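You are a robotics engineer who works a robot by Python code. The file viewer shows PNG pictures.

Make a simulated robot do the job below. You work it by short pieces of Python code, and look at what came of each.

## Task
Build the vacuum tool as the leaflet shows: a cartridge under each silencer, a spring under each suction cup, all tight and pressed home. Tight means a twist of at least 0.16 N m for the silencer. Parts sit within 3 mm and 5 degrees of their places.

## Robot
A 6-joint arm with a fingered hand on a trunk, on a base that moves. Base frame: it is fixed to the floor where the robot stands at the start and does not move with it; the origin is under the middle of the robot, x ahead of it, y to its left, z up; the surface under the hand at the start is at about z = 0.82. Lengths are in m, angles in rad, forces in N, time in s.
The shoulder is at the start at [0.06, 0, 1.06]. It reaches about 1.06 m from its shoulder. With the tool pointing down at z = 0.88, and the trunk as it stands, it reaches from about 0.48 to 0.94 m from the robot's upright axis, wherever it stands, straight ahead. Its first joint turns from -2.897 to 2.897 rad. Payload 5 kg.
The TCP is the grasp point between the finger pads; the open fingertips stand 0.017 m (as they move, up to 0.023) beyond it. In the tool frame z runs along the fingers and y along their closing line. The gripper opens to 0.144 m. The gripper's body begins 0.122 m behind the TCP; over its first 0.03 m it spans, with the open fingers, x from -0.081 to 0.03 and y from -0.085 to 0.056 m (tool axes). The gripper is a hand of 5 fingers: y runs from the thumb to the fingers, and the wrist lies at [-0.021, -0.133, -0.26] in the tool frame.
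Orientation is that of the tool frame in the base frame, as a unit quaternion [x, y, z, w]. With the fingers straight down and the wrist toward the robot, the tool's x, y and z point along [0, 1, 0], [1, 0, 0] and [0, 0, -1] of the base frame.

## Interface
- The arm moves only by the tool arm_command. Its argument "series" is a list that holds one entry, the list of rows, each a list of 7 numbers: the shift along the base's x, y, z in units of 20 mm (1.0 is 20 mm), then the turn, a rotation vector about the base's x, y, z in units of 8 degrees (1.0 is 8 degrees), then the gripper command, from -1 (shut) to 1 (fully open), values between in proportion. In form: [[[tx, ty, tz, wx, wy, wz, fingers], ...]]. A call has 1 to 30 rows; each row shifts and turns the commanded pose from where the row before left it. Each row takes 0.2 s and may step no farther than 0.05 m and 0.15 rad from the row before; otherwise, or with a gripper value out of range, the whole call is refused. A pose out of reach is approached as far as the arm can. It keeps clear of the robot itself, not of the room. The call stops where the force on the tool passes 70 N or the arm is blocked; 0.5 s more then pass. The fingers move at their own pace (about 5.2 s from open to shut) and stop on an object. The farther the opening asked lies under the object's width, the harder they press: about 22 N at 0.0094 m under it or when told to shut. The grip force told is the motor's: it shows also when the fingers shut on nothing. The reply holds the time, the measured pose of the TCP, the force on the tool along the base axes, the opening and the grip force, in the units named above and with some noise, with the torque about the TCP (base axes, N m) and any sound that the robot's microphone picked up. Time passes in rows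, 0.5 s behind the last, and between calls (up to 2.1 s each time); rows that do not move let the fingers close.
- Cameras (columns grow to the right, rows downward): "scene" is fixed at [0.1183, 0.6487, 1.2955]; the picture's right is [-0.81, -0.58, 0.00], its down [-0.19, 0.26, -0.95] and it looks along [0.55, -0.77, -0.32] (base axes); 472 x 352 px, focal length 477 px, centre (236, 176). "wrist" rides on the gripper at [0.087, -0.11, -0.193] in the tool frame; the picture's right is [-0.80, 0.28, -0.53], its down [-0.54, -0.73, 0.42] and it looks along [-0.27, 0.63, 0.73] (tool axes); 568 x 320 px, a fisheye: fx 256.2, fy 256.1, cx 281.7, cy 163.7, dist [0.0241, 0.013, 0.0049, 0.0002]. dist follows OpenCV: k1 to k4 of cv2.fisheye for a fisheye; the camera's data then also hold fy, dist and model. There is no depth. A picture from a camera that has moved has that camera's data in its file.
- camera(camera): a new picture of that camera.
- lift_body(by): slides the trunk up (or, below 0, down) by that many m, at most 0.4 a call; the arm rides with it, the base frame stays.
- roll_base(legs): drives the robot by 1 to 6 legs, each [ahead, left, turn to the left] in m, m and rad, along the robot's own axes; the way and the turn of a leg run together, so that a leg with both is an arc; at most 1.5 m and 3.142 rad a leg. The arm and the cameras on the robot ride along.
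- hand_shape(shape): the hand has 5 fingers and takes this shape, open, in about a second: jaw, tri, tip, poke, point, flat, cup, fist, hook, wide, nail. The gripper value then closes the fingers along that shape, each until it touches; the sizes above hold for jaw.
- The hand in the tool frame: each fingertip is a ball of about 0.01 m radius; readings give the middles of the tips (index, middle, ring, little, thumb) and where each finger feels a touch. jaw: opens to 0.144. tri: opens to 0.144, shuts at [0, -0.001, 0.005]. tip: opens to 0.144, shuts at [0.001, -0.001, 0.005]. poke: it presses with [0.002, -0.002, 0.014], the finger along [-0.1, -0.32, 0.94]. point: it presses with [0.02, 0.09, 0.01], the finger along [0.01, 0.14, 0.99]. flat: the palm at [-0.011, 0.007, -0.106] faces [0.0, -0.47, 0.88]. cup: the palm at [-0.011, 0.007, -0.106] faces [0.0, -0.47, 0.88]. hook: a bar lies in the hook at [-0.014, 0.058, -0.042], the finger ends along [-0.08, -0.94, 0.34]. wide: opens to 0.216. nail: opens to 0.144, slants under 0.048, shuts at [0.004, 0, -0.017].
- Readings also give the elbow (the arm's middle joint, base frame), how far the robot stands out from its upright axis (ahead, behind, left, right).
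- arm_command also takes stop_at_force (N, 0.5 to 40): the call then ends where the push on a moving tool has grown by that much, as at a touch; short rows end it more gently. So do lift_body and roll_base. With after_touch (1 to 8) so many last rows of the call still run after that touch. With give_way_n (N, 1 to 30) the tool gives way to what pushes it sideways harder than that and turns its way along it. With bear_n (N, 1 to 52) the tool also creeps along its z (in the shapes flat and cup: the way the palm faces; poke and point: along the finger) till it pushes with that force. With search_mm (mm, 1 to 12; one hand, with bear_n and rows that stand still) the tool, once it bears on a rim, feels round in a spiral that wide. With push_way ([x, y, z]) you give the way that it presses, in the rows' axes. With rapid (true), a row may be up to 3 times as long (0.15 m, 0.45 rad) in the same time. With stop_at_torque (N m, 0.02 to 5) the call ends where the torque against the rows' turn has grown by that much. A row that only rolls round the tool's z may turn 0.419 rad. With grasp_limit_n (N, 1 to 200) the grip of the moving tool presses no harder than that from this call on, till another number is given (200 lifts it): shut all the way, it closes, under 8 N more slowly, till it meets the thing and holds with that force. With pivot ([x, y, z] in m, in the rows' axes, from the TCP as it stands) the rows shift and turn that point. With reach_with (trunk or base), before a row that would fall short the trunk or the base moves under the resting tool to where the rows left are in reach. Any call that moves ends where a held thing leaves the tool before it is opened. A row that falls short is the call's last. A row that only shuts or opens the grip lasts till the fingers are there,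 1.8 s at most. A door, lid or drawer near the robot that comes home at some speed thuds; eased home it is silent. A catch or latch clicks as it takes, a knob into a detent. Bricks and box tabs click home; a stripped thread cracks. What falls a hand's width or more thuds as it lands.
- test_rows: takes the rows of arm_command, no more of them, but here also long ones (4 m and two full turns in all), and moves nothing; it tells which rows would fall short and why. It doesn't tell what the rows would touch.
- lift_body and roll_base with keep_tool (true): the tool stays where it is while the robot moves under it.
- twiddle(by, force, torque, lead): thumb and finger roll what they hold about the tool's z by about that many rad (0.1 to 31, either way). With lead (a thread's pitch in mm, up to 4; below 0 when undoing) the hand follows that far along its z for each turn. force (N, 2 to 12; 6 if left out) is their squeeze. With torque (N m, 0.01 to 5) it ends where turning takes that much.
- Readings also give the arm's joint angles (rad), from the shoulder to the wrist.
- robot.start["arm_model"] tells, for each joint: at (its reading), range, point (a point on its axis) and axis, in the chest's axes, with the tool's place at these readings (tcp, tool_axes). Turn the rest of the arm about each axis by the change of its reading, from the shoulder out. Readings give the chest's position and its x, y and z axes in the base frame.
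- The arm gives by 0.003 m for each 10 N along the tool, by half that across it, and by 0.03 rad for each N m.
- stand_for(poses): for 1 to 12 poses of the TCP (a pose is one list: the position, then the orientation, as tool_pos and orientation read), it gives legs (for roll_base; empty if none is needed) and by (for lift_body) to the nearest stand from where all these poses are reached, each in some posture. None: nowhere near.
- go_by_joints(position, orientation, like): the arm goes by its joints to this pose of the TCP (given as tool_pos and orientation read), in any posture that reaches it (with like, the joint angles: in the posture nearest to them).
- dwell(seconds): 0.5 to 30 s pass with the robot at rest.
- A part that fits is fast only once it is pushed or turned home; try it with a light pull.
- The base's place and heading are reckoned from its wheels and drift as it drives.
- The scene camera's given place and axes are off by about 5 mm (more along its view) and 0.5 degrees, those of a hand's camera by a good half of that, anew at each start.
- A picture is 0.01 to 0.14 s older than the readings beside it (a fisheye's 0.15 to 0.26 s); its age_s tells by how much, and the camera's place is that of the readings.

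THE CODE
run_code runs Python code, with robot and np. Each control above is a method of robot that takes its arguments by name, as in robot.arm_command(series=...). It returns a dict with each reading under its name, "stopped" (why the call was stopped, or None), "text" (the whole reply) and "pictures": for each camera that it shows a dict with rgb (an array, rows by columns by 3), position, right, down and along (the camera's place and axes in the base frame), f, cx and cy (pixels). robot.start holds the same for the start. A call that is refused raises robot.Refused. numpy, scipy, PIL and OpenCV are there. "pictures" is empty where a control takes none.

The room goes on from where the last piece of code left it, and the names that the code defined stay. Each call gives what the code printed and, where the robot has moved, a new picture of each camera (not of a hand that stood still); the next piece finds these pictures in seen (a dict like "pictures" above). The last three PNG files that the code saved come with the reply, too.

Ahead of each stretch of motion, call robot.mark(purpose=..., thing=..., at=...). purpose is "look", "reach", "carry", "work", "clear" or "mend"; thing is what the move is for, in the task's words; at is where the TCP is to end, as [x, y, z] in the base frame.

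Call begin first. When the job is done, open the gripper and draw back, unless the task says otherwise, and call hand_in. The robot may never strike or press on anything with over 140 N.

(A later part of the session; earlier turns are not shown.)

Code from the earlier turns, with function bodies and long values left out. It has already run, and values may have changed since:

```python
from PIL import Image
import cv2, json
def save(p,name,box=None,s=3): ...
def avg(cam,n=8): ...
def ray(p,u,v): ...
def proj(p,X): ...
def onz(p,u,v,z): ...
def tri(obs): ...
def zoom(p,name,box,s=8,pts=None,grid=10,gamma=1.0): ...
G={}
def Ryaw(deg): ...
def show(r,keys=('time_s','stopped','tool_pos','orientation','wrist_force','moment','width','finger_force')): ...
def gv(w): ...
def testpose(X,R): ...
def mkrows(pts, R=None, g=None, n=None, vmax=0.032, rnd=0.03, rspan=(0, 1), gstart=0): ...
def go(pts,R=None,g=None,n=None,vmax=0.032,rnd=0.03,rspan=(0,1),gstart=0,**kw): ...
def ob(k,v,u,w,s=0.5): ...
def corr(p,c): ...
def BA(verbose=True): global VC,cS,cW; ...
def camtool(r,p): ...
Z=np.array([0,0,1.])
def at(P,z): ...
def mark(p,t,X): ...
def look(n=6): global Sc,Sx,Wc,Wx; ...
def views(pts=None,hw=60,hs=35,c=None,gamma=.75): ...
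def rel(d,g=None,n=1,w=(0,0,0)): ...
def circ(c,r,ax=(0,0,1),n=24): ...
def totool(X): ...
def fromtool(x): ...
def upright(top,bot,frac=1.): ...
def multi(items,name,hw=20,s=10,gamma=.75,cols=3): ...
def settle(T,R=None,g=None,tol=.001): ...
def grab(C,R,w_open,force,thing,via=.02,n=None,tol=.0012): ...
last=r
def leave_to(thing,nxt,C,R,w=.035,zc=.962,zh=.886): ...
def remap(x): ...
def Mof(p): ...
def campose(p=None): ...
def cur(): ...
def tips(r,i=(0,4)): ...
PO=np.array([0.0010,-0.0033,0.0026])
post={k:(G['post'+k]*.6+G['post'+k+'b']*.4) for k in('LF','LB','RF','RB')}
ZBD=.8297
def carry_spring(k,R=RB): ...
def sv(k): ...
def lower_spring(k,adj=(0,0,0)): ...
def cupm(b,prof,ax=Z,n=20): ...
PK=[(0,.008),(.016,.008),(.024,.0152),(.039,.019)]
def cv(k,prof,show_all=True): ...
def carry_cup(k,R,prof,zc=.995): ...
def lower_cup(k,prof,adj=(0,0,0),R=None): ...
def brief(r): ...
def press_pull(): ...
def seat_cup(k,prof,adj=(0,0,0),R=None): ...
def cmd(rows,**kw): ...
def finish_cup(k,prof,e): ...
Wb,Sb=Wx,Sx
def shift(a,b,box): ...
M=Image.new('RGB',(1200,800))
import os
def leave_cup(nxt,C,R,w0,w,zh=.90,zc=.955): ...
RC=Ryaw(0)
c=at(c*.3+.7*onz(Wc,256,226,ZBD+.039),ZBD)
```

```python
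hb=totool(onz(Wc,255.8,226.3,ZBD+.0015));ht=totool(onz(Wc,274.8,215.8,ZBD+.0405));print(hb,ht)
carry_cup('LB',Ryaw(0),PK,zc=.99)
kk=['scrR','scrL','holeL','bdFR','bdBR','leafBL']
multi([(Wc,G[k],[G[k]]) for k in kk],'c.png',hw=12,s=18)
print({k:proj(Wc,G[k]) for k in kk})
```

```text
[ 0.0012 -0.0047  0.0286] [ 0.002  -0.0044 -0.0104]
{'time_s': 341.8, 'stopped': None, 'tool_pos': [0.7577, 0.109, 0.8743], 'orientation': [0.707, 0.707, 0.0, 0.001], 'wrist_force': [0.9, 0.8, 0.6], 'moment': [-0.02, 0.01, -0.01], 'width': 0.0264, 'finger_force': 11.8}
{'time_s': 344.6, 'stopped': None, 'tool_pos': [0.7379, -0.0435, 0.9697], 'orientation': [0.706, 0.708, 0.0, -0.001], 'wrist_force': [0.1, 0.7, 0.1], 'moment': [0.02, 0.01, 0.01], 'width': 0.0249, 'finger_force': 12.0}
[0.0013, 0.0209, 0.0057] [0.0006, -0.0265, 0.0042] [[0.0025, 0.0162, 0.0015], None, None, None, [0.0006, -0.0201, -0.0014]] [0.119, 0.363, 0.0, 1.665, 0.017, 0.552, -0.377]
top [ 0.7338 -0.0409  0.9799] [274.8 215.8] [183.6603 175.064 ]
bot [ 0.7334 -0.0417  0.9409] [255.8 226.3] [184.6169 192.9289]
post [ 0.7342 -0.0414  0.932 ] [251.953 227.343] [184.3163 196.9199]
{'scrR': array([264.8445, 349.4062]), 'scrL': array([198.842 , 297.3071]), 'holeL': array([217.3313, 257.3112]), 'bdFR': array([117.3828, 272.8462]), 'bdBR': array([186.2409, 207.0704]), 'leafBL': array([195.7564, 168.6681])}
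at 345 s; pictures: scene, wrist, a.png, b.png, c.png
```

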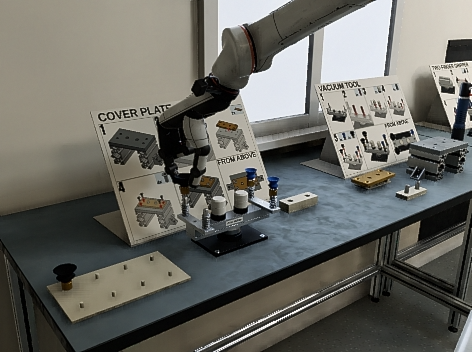

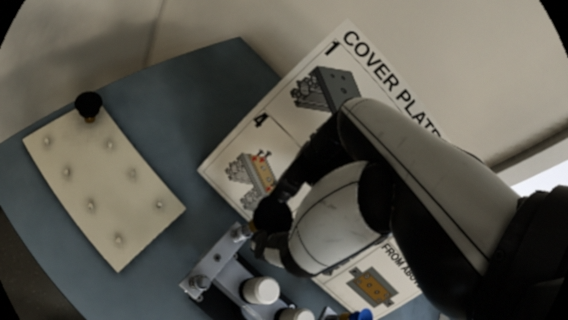

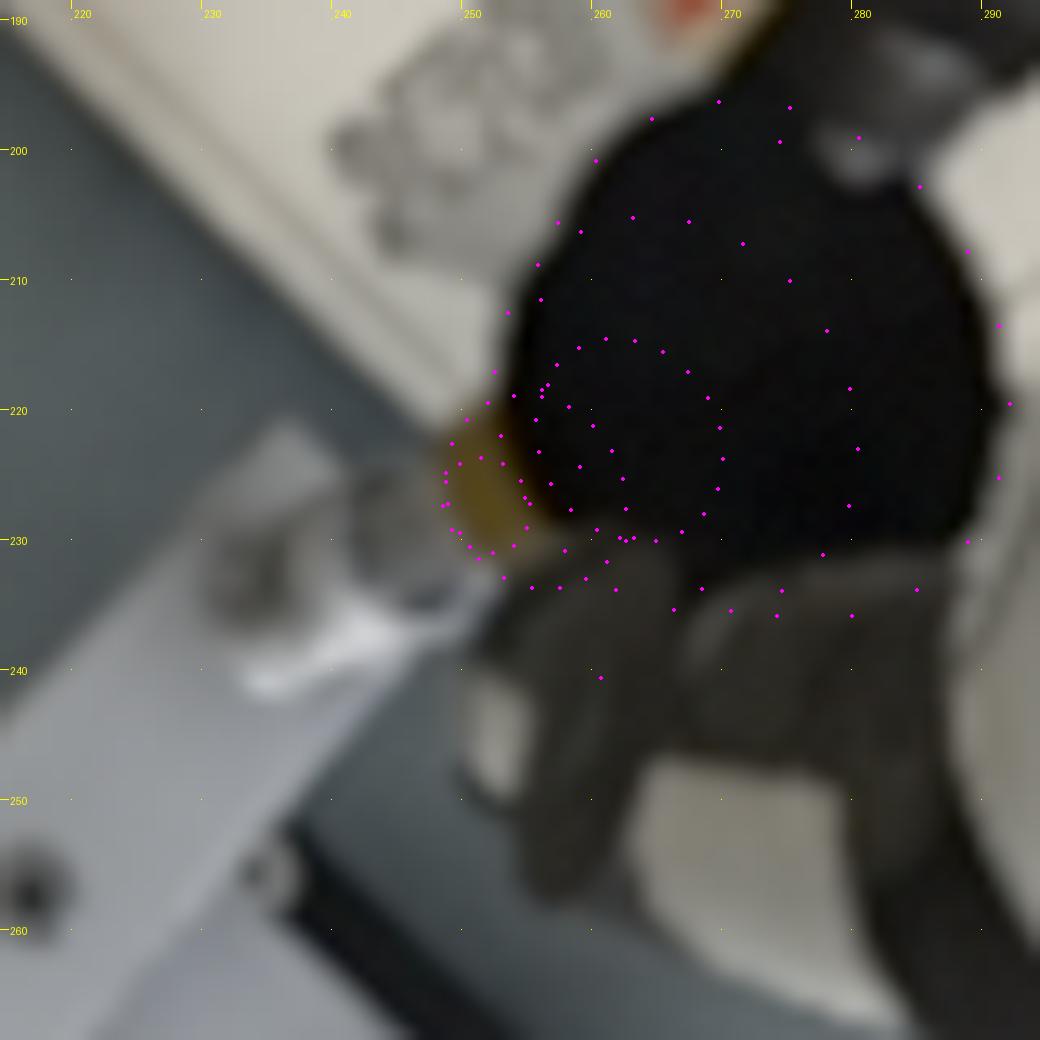

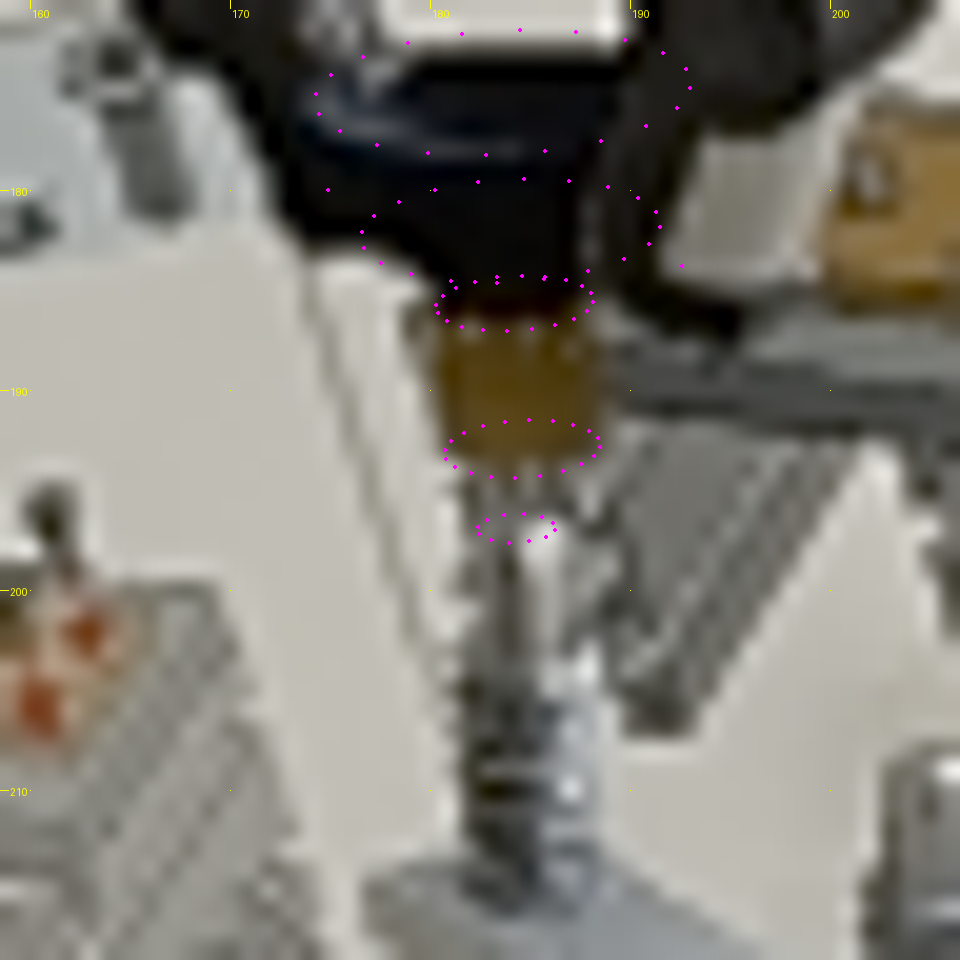

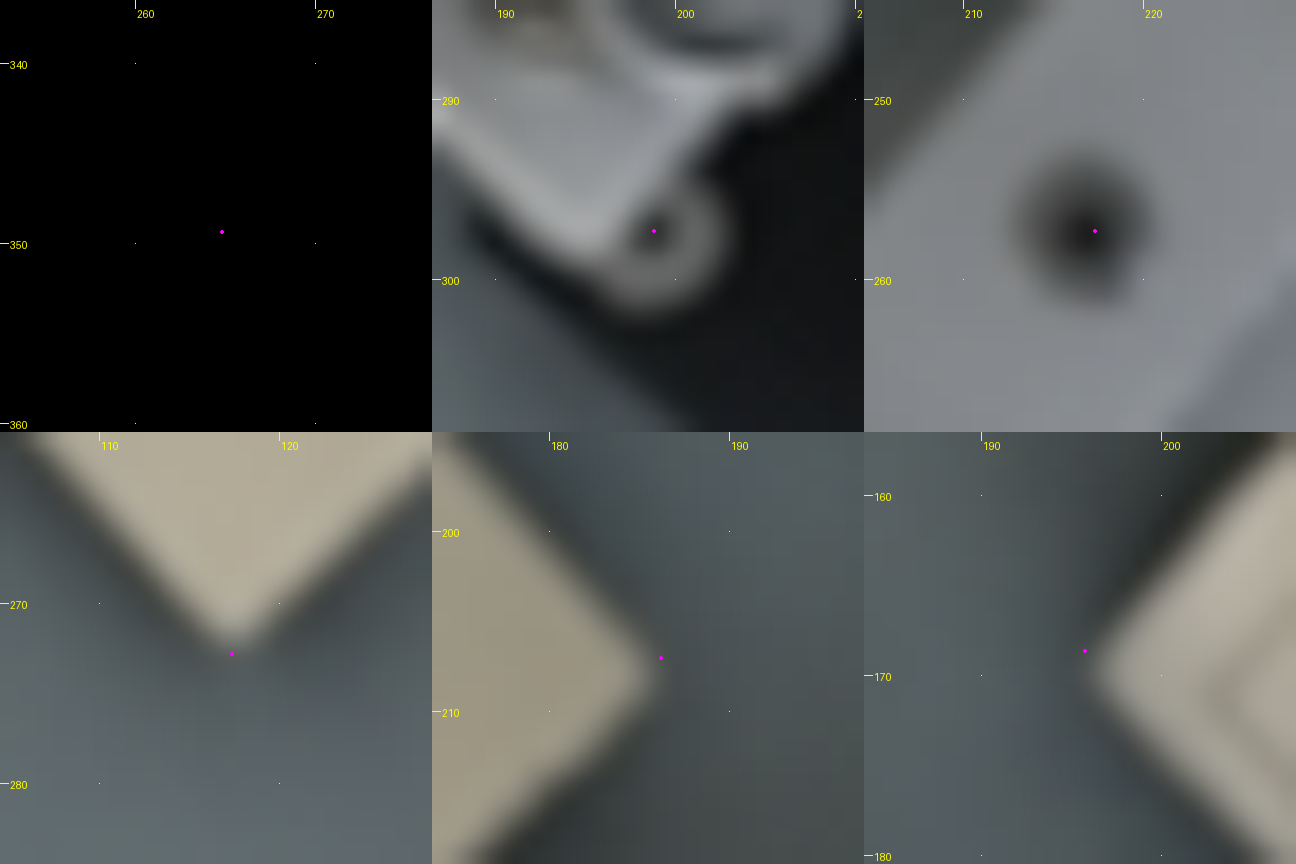

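```python
b,res=tri([(Wc,255.5,225.2),(Sc,184.7,192.7)]);print(b,res)
t,res=tri([(Wc,274.3,214.8),(Sc,183.4,175.6)]);print(t,res)
hb=totool(b);ht=totool(t)
def seat_cup(k,prof,adj=(0,0,0),R=None):
    Rn=cur()[1] if R is None else R
    T=at(post[k]+np.array(adj),.9352)-Rn.apply(hb);p=cur()[0];T[:2]=p[:2]+.85*(T-p)[:2]
    mark('carry','suction cup',T-.010*Z)
    cmd(mkrows([T],Rn,n=2))
    b=fromtool(hb);e=post[k]-b+np.array(adj);e[2]=0;print('e',e,b)
    finish_cup(k,prof,e)
seat_cup('LB',PK)
```

```text
[ 0.7334 -0.0411  0.9417] [array([0.1, 0.6]), array([-0.3, -0. ])]
[ 0.7349 -0.0409  0.9786] [array([0.1, 0.3]), array([-0.2, -0. ])]
e [ 0.0013 -0.0006  0.    ] [ 0.7329 -0.0407  0.9366]
['wrist_force: [-0.8, -0.5, -0.3]', 'width: 0.0249'] [ 0.7347 -0.0417  0.9224]
>> ['heard: snap'] 348.6
['wrist_force: [-1.0, -0.1, 1.8]', 'width: 0.0247', 'heard: snap', "stopped in row 6: the force on the tool changed by as much as was asked; the commanded pose now lies on the row's line, as far along as the tool got"] [ 0.7357 -0.0417  0.9192]
['wrist_force: [0.6, -0.8, -1.9]', 'mean force: [0.49, -0.57, -1.62]', 'width: 0.0245'] [ 0.7354 -0.0415  0.9194]
top [ 0.7367 -0.0412  0.9563] [274.3599 215.1351] [182.989  185.6289]
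bot [ 0.7354 -0.0415  0.9194] [255.6207 225.8129] [184.0917 202.4313]
post [ 0.7342 -0.0414  0.932 ] [260.9976 223.8624] [184.3163 196.9199]
at 350 s; pictures: scene, wrist, a.png, b.png
```

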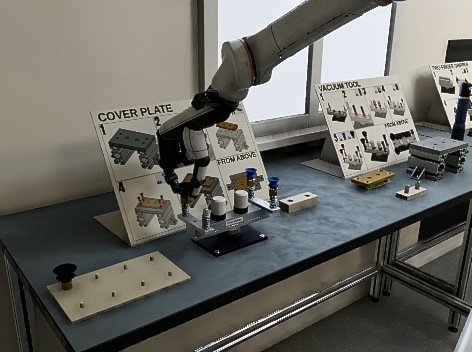

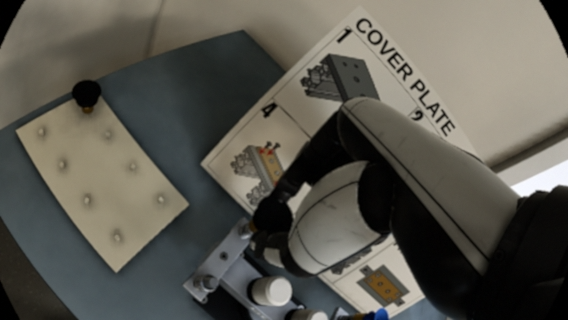

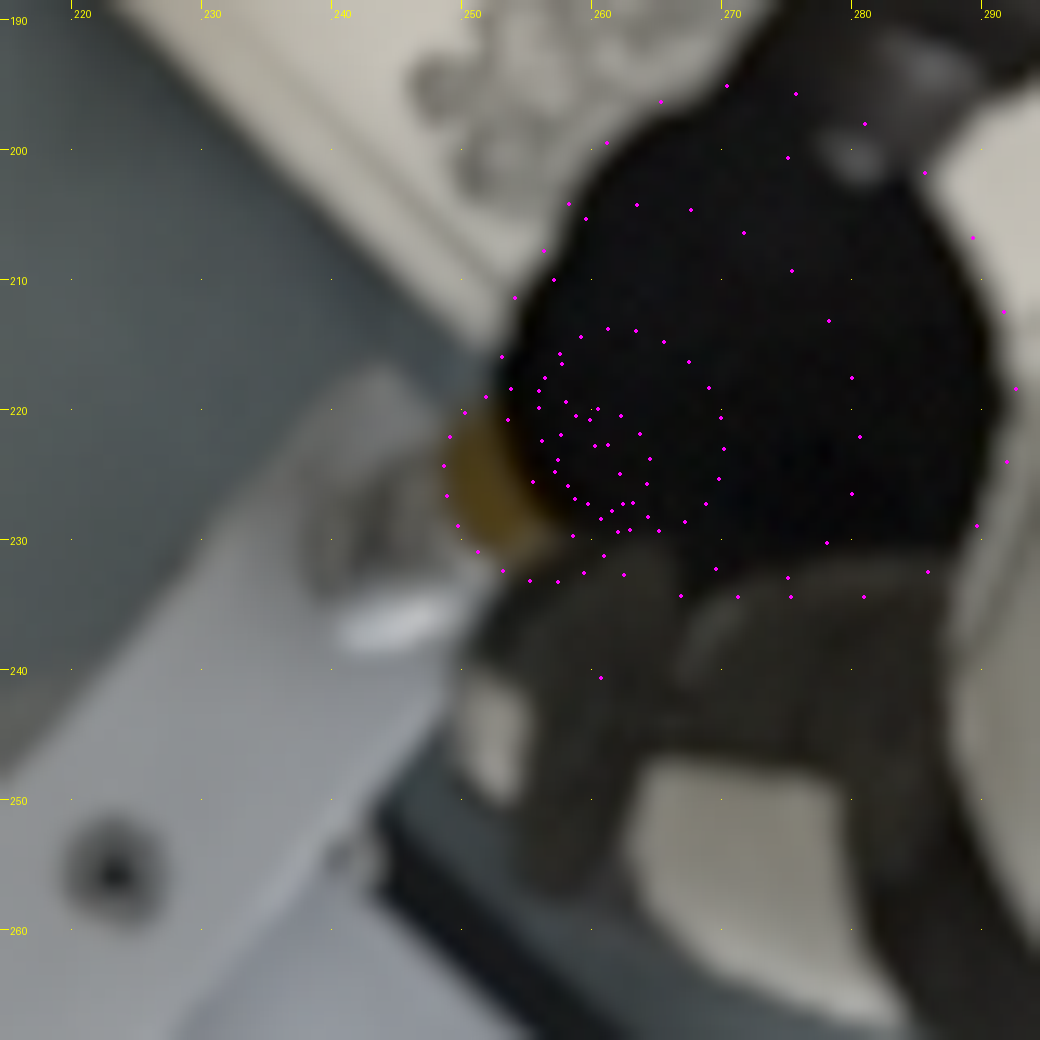

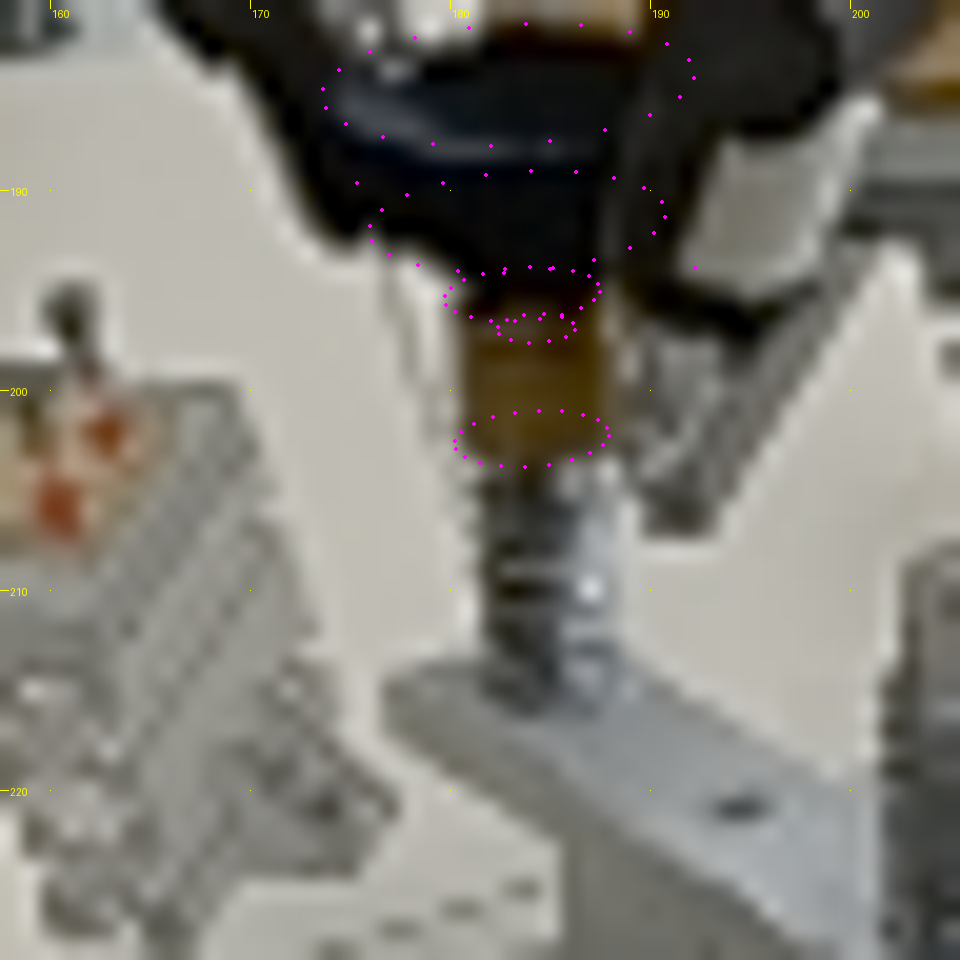

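```python
RC=Ryaw(12)
leave_cup('suction cup',G['cupK1'],RC,.058,.058)
c=at(G['cupK1'],ZBD)
views(cupm(c,PK),hw=40,hs=25,c=G['cupK1'],gamma=.6);print(proj(Wc,c),proj(Wc,c+.039*Z))
```

```text
0.0576 [0.0, -0.4, -0.7]
{'time_s': 355.0, 'stopped': None, 'tool_pos': [0.7888, 0.2178, 0.9006], 'orientation': [0.629, 0.777, 0.001, 0.003], 'wrist_force': [0.3, 0.3, -0.1], 'moment': [-0.04, 0.0, 0.02], 'width': 0.0576, 'finger_force': 0.1}
[[0.0016, 0.0394, 0.0065], [-0.0133, -0.0052, -0.0664], [-0.0356, -0.0098, -0.0783], [-0.0511, -0.0119, -0.0881], [0.0018, -0.0403, 0.0052]] [-0.272, 0.642, 0.0, 1.417, -0.22, 0.501, 0.003] None
[239.2319 234.2021] [254.4336 226.826 ]
at 355 s; pictures: scene, wrist, a.png, b.png
```

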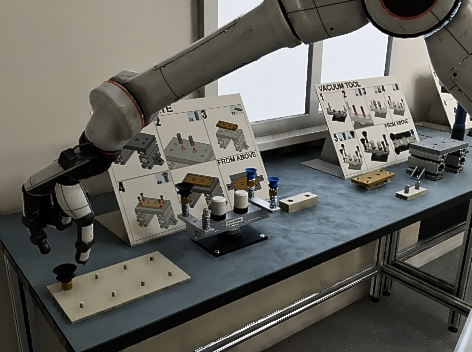

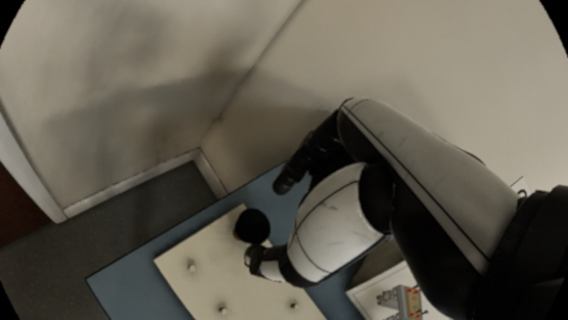

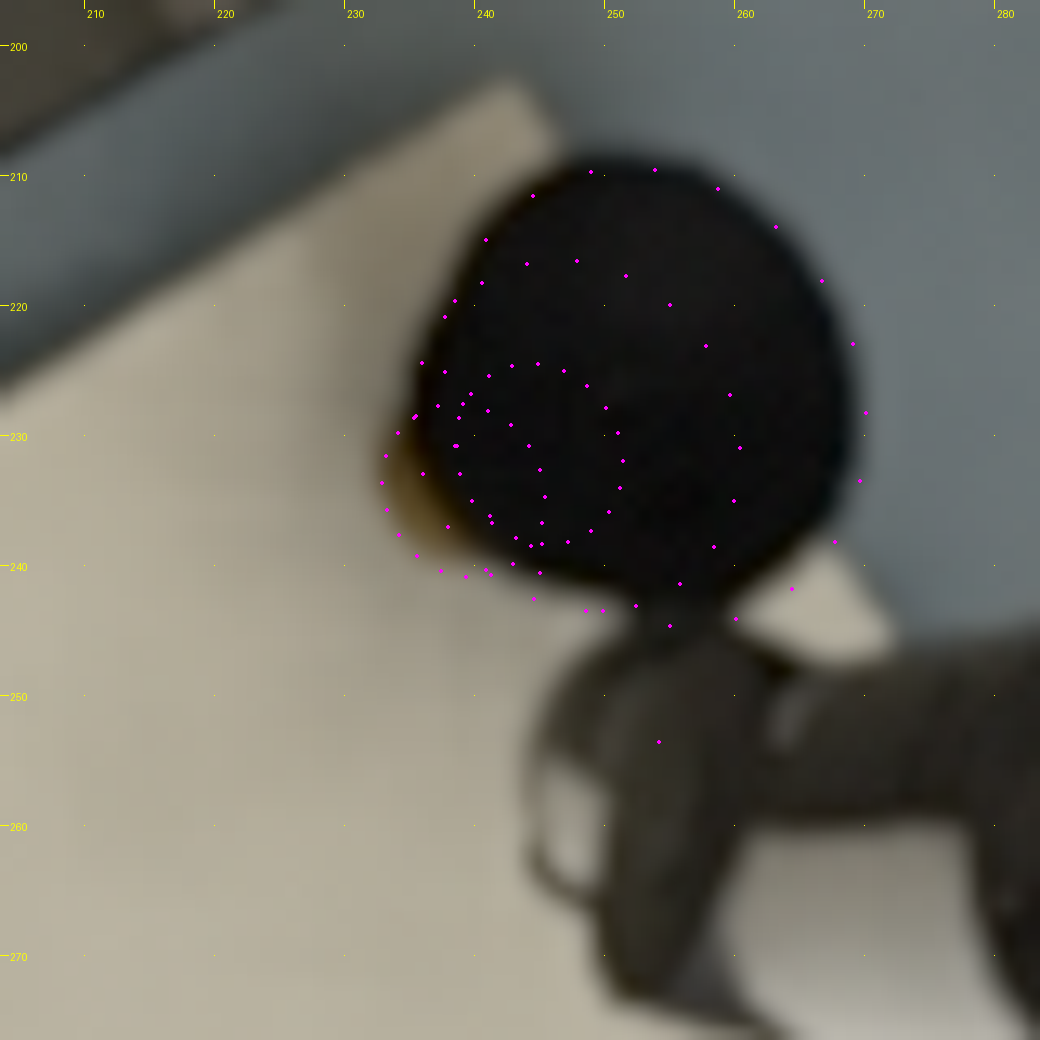

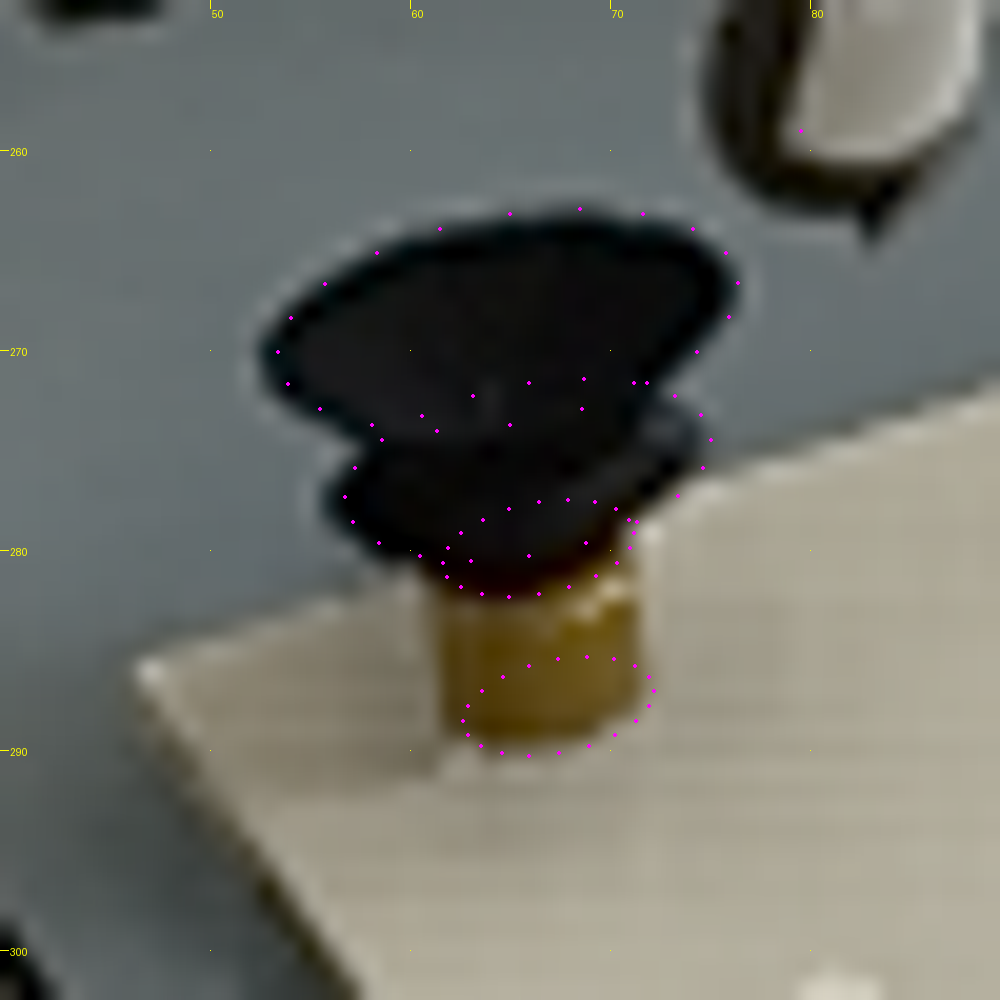

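```python
c=at(c*.3+.7*onz(Wc,253.7,225.5,ZBD+.039),ZBD);print(c)
ok=grab(c+.0285*Z,RC,.058,12,'suction cup',via=.02,n=5,tol=.0013)
tc=last.get('touch')
if ok and tc and tc[0] and tc[4]:
    carry_cup('LF',Ryaw(22),PK,zc=.995)
    kk=['scrR','scrL','holeL','bdFR','bdBR','leafBL']
    multi([(Wc,G[k],[G[k]]) for k in kk],'c.png',hw=12,s=18)
    print({k:proj(Wc,G[k]) for k in kk})
else:
    look();views(cupm(c,PK),hw=40,hs=25,gamma=.6)
```

```text
[0.7854 0.219  0.8297]
{'time_s': 356.3, 'stopped': None, 'tool_pos': [0.789, 0.2191, 0.86], 'orientation': [0.629, 0.777, 0.001, 0.003], 'wrist_force': [0.5, 0.6, -0.8], 'moment': [0.0, 0.02, 0.03], 'width': 0.0576, 'finger_force': 0.0}
err [-0.0009  0.0011  0.0006] tips [0.0016 0.0394 0.0065] [ 0.0018 -0.0403  0.0052]
{'time_s': 358.3, 'stopped': None, 'tool_pos': [0.7879, 0.218, 0.8612], 'orientation': [0.629, 0.778, 0.001, -0.002], 'wrist_force': [-0.1, -0.3, 0.3], 'moment': [-0.02, -0.04, 0.0], 'width': 0.025, 'finger_force': 11.6}
[0.0015, 0.0219, 0.0062] [-0.0005, -0.024, 0.0043] [[-0.0001, 0.0181, 0.0006], None, None, None, [0.001, -0.018, -0.001]] obj in tool [ 0.0002 -0.0038  0.0013]
{'time_s': 359.4, 'stopped': None, 'tool_pos': [0.7875, 0.2188, 0.8757], 'orientation': [0.629, 0.778, 0.001, -0.002], 'wrist_force': [1.2, 0.6, -0.3], 'moment': [0.0, -0.04, 0.0], 'width': 0.0243, 'finger_force': 12.3}
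{'time_s': 363.6, 'stopped': None, 'tool_pos': [0.6689, -0.0207, 0.9678], 'orientation': [0.561, 0.828, 0.001, 0.001], 'wrist_force': [-0.2, 0.0, 0.5], 'moment': [-0.03, 0.03, -0.01], 'width': 0.0243, 'finger_force': 12.5}
[-0.0003, 0.0215, 0.0062] [-0.0005, -0.024, 0.0043] [[0.0001, 0.0186, 0.001], None, None, None, [0.0008, -0.0183, -0.0015]] [0.182, 0.237, 0.0, 1.841, 0.452, 0.675, -1.178]
top [ 0.6632 -0.0188  0.9792] [274.3599 215.1351] [203.8817 185.5089]
bot [ 0.662  -0.0195  0.9423] [255.6207 225.8129] [204.8656 203.4102]
post [ 0.6623 -0.0193  0.932 ] [251.2593 227.7297] [204.7656 208.3158]
{'scrR': array([266.6647, 334.3626]), 'scrL': array([227.1241, 261.0875]), 'holeL': array([260.5232, 223.8239]), 'bdFR': array([166.7488, 211.902 ]), 'bdBR': array([242.2146, 185.2762]), 'leafBL': array([258.586, 159.924])}
at 364 s; pictures: scene, wrist, a.png, b.png, c.png
```

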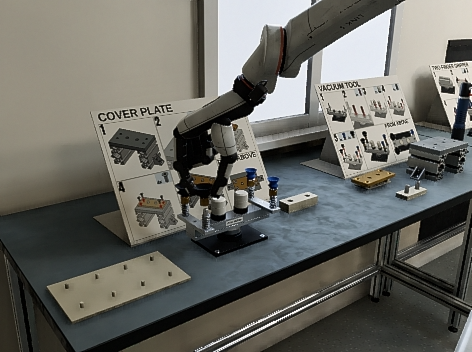

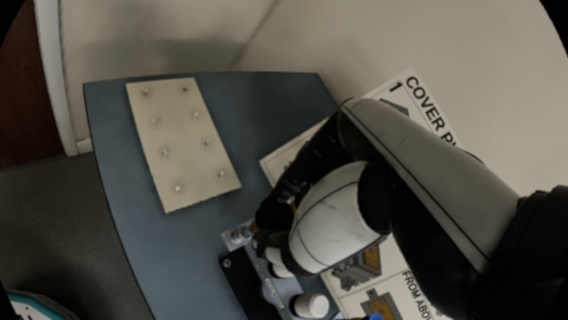

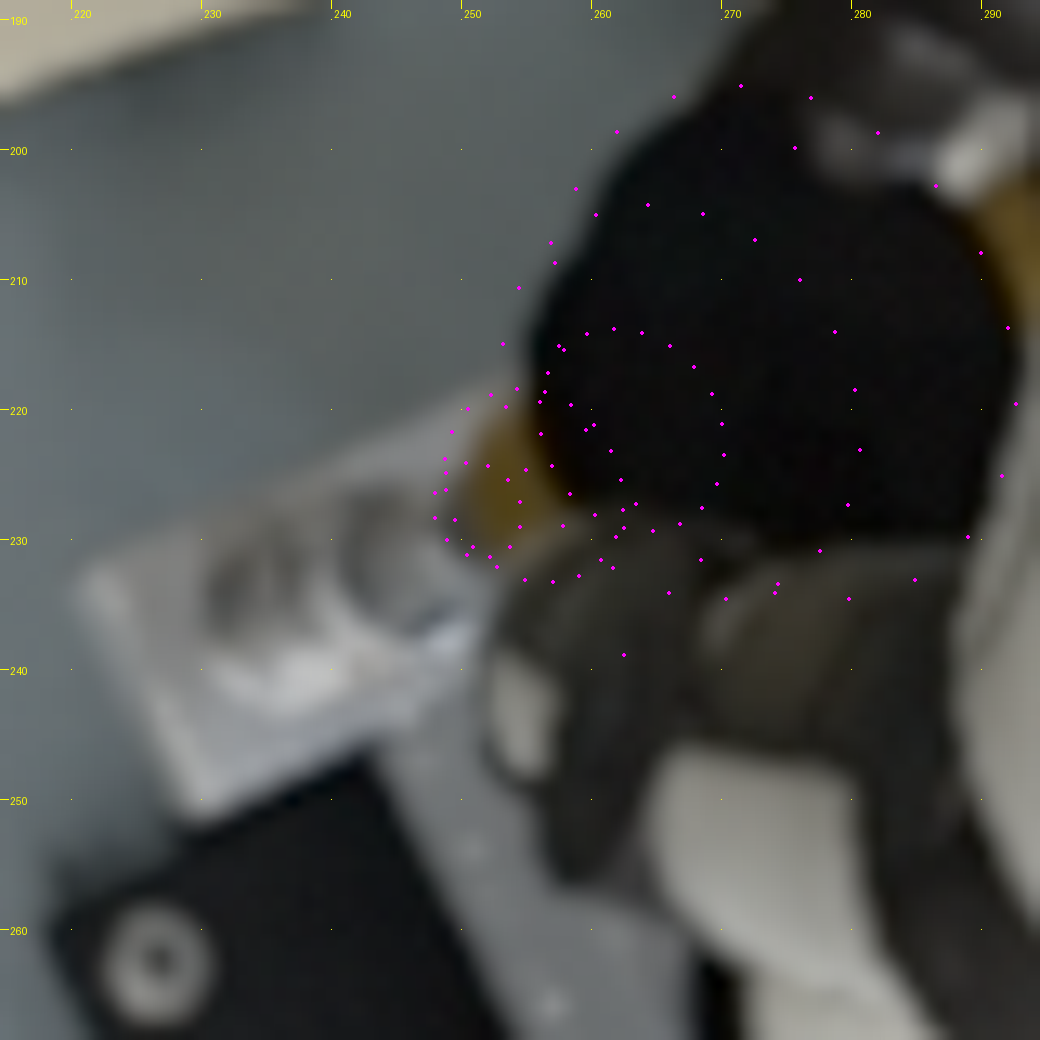

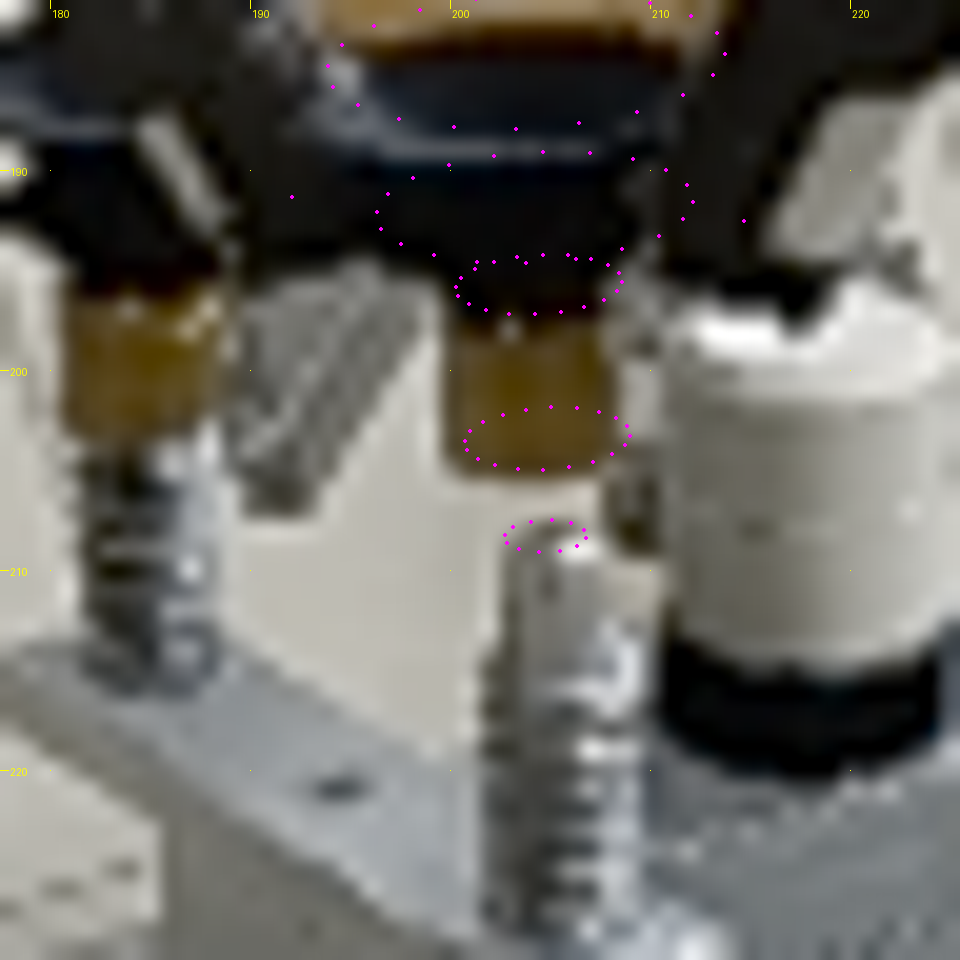

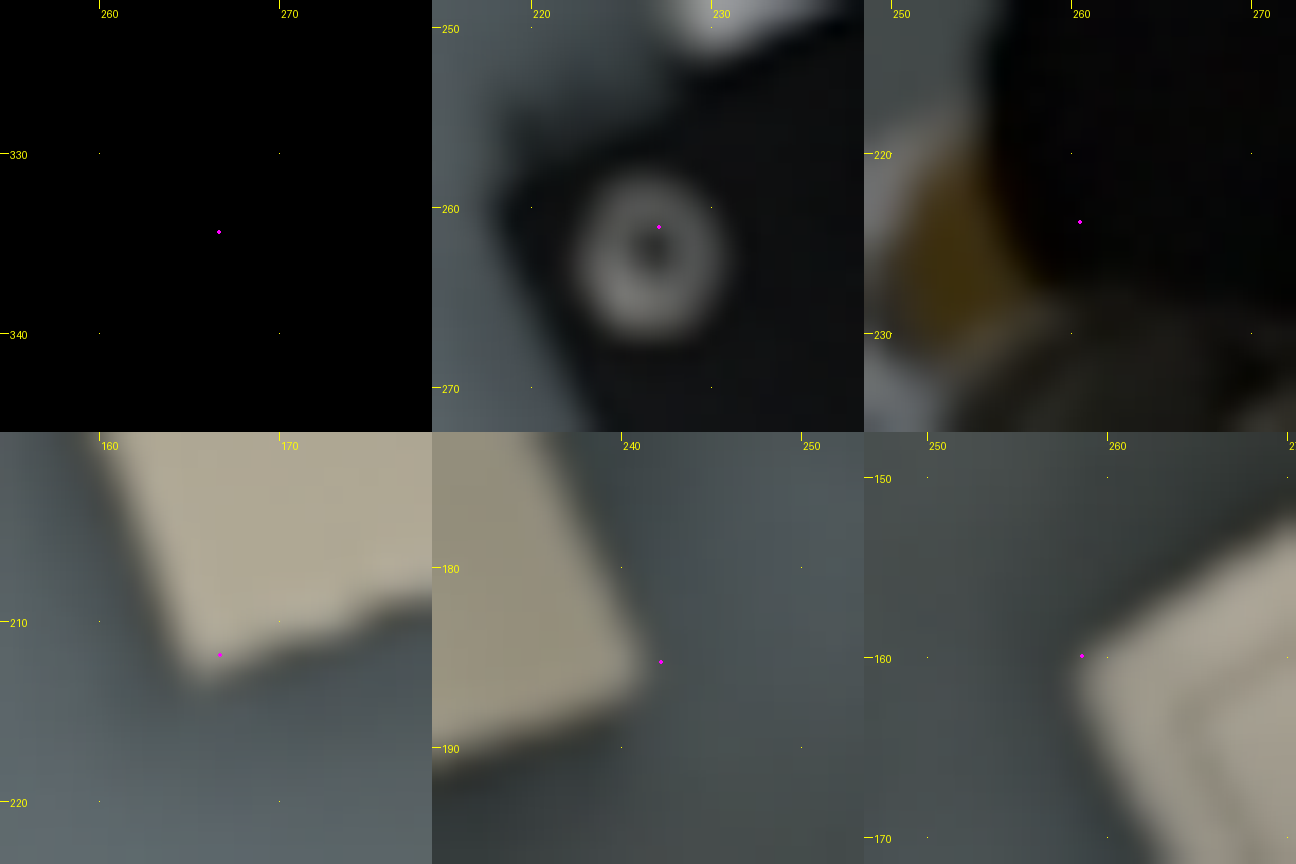

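```python
print(cur())
bb=tri([(Wc,257.3,226),(Sc,204.1,203.9)]); print(bb)
tt=tri([(Wc,276,215.5),(Sc,203.3,186.5)]); print(tt)
print(onz(Wc,257.3,226,.9415), onz(Wc,250.6,229.1,.932)-post['LF'])
print(hb,ht, totool(bb[0]), totool(tt[0]))
```

```text
(array([ 0.667 , -0.0194,  0.9702]), Rotation.from_matrix(array([[-0.3706,  0.9288,  0.0008],
                            [ 0.9288,  0.3706,  0.0006],
                            [ 0.0003,  0.0009, -1.    ]])))
(array([ 0.665 , -0.0212,  0.9399]), [array([ 0.1, -0.2]), array([0.1, 0.1])])
(array([ 0.6664, -0.0208,  0.9759]), [array([-0.1,  0.1]), array([-0.1, -0. ])])
[ 0.6638 -0.021   0.9415] [-0.0017 -0.0005  0.    ]
[ 0.0018 -0.0047  0.0279] [ 0.002  -0.0033 -0.0091] [-0.0009 -0.0025  0.0303] [-0.0011 -0.001  -0.0058]
at 364 s; pictures: none, as the robot has not moved
```

```python
hb=totool(onz(Wc,257.3,226,.9408)); ht=totool(onz(Wc,276,215.5,.9768))
print(fromtool(hb),fromtool(ht))
print(proj(Sc,post['LF']),proj(Sc,post['LF']+np.array([-.0015,-.0004,0])),proj(Sc,fromtool(hb)))
cv('LF',PK)
```

```text
[ 0.6642 -0.0211  0.9408] [ 0.666  -0.0206  0.9768]
[204.7656 208.3158] [205.4964 208.4288] [204.5019 203.6144]
top [ 0.666  -0.0206  0.9768] [276.  215.5] [203.3554 186.1321]
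bot [ 0.6642 -0.0211  0.9408] [257.3 226. ] [204.5019 203.6144]
post [ 0.6623 -0.0193  0.932 ] [251.2593 227.7297] [204.7656 208.3158]
at 364 s; pictures: a.png, b.png
```

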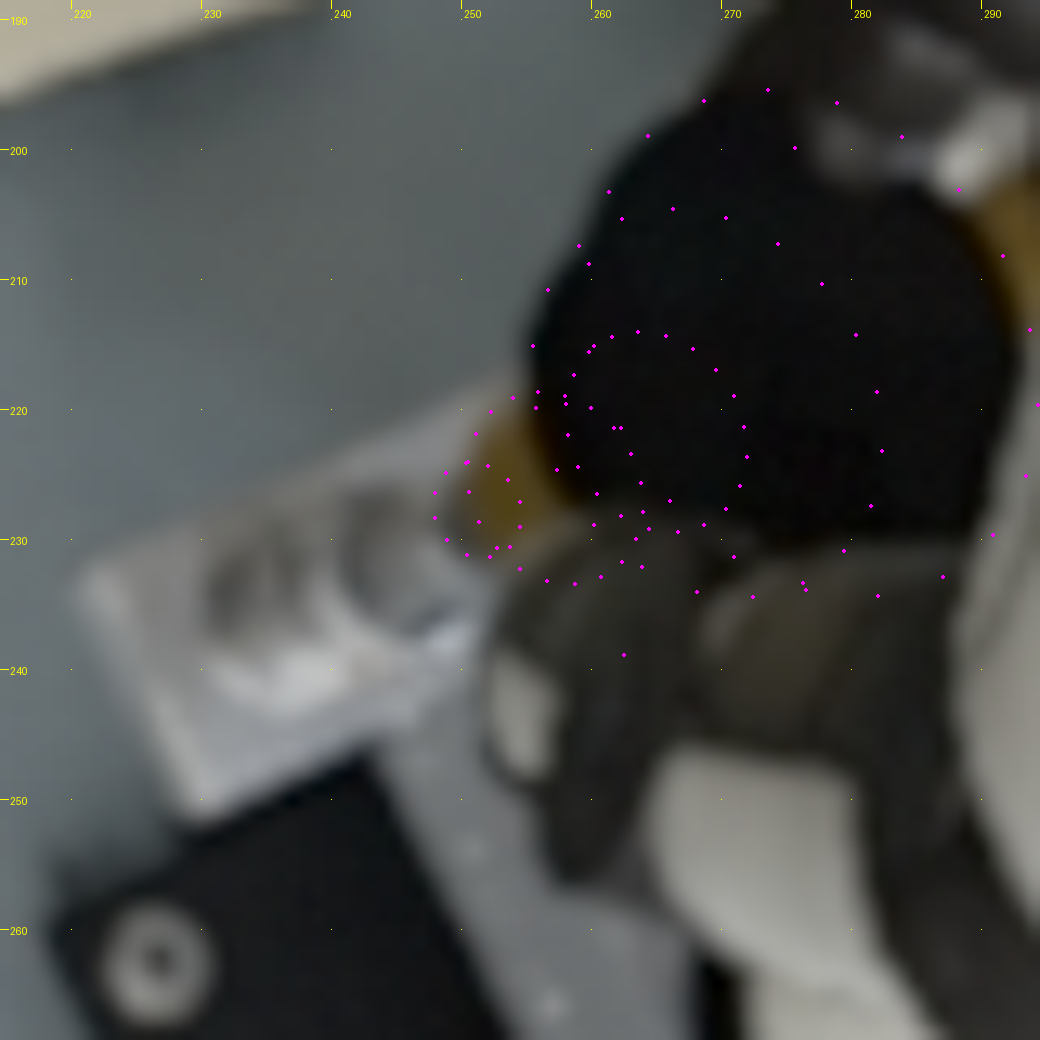

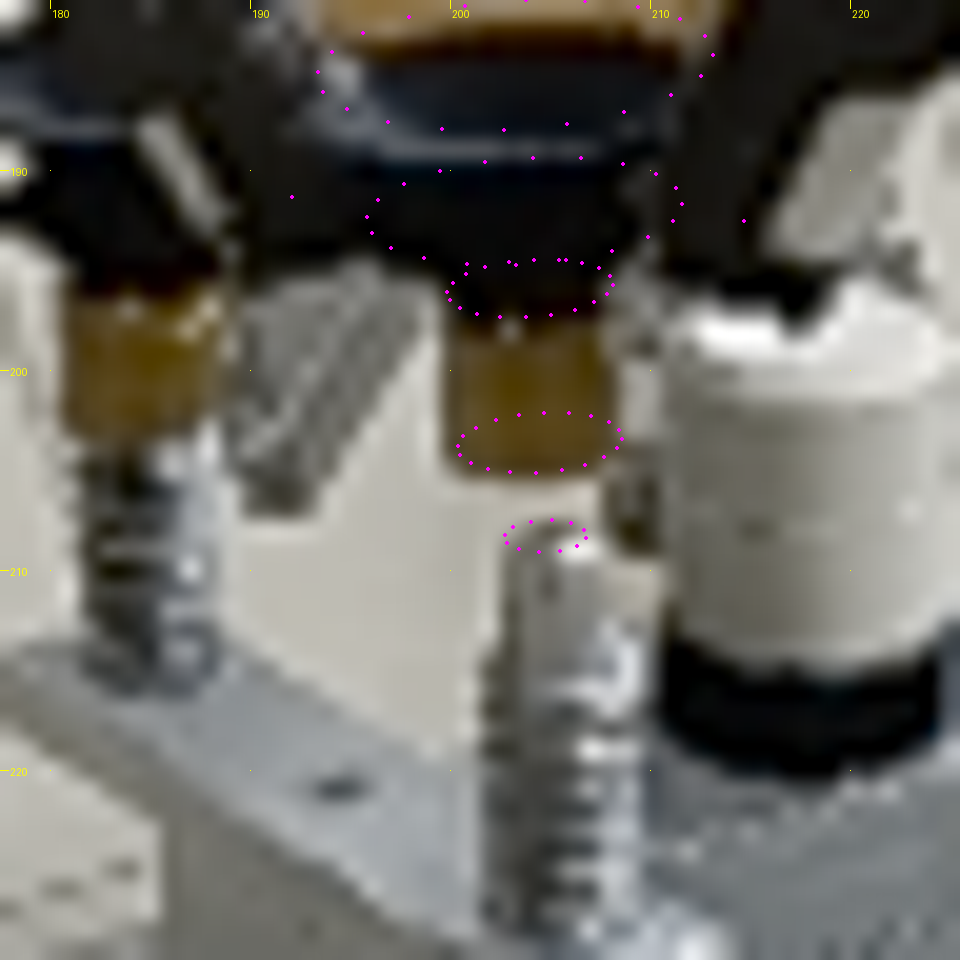

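```python
seat_cup('LF',PK,adj=(-.0016,-.0005,0))
```

```text
e [-0.0034 -0.001   0.    ] [ 0.6641 -0.0187  0.9345]
['wrist_force: [2.0, 2.0, -2.0]', 'width: 0.0245', "stopped in row 5: the force on the tool changed by as much as was asked; the commanded pose now lies on the row's line, as far along as the tool got"] [ 0.6621 -0.0215  0.9296]
top [ 0.6637 -0.0211  0.9656] [276.  215.5] [204.5108 191.7484]
bot [ 0.6621 -0.0215  0.9296] [257.3 226. ] [205.5932 209.1014]
post [ 0.6623 -0.0193  0.932 ] [257.0798 223.7113] [204.7656 208.3158]
at 366 s; pictures: scene, wrist, a.png, b.png
```

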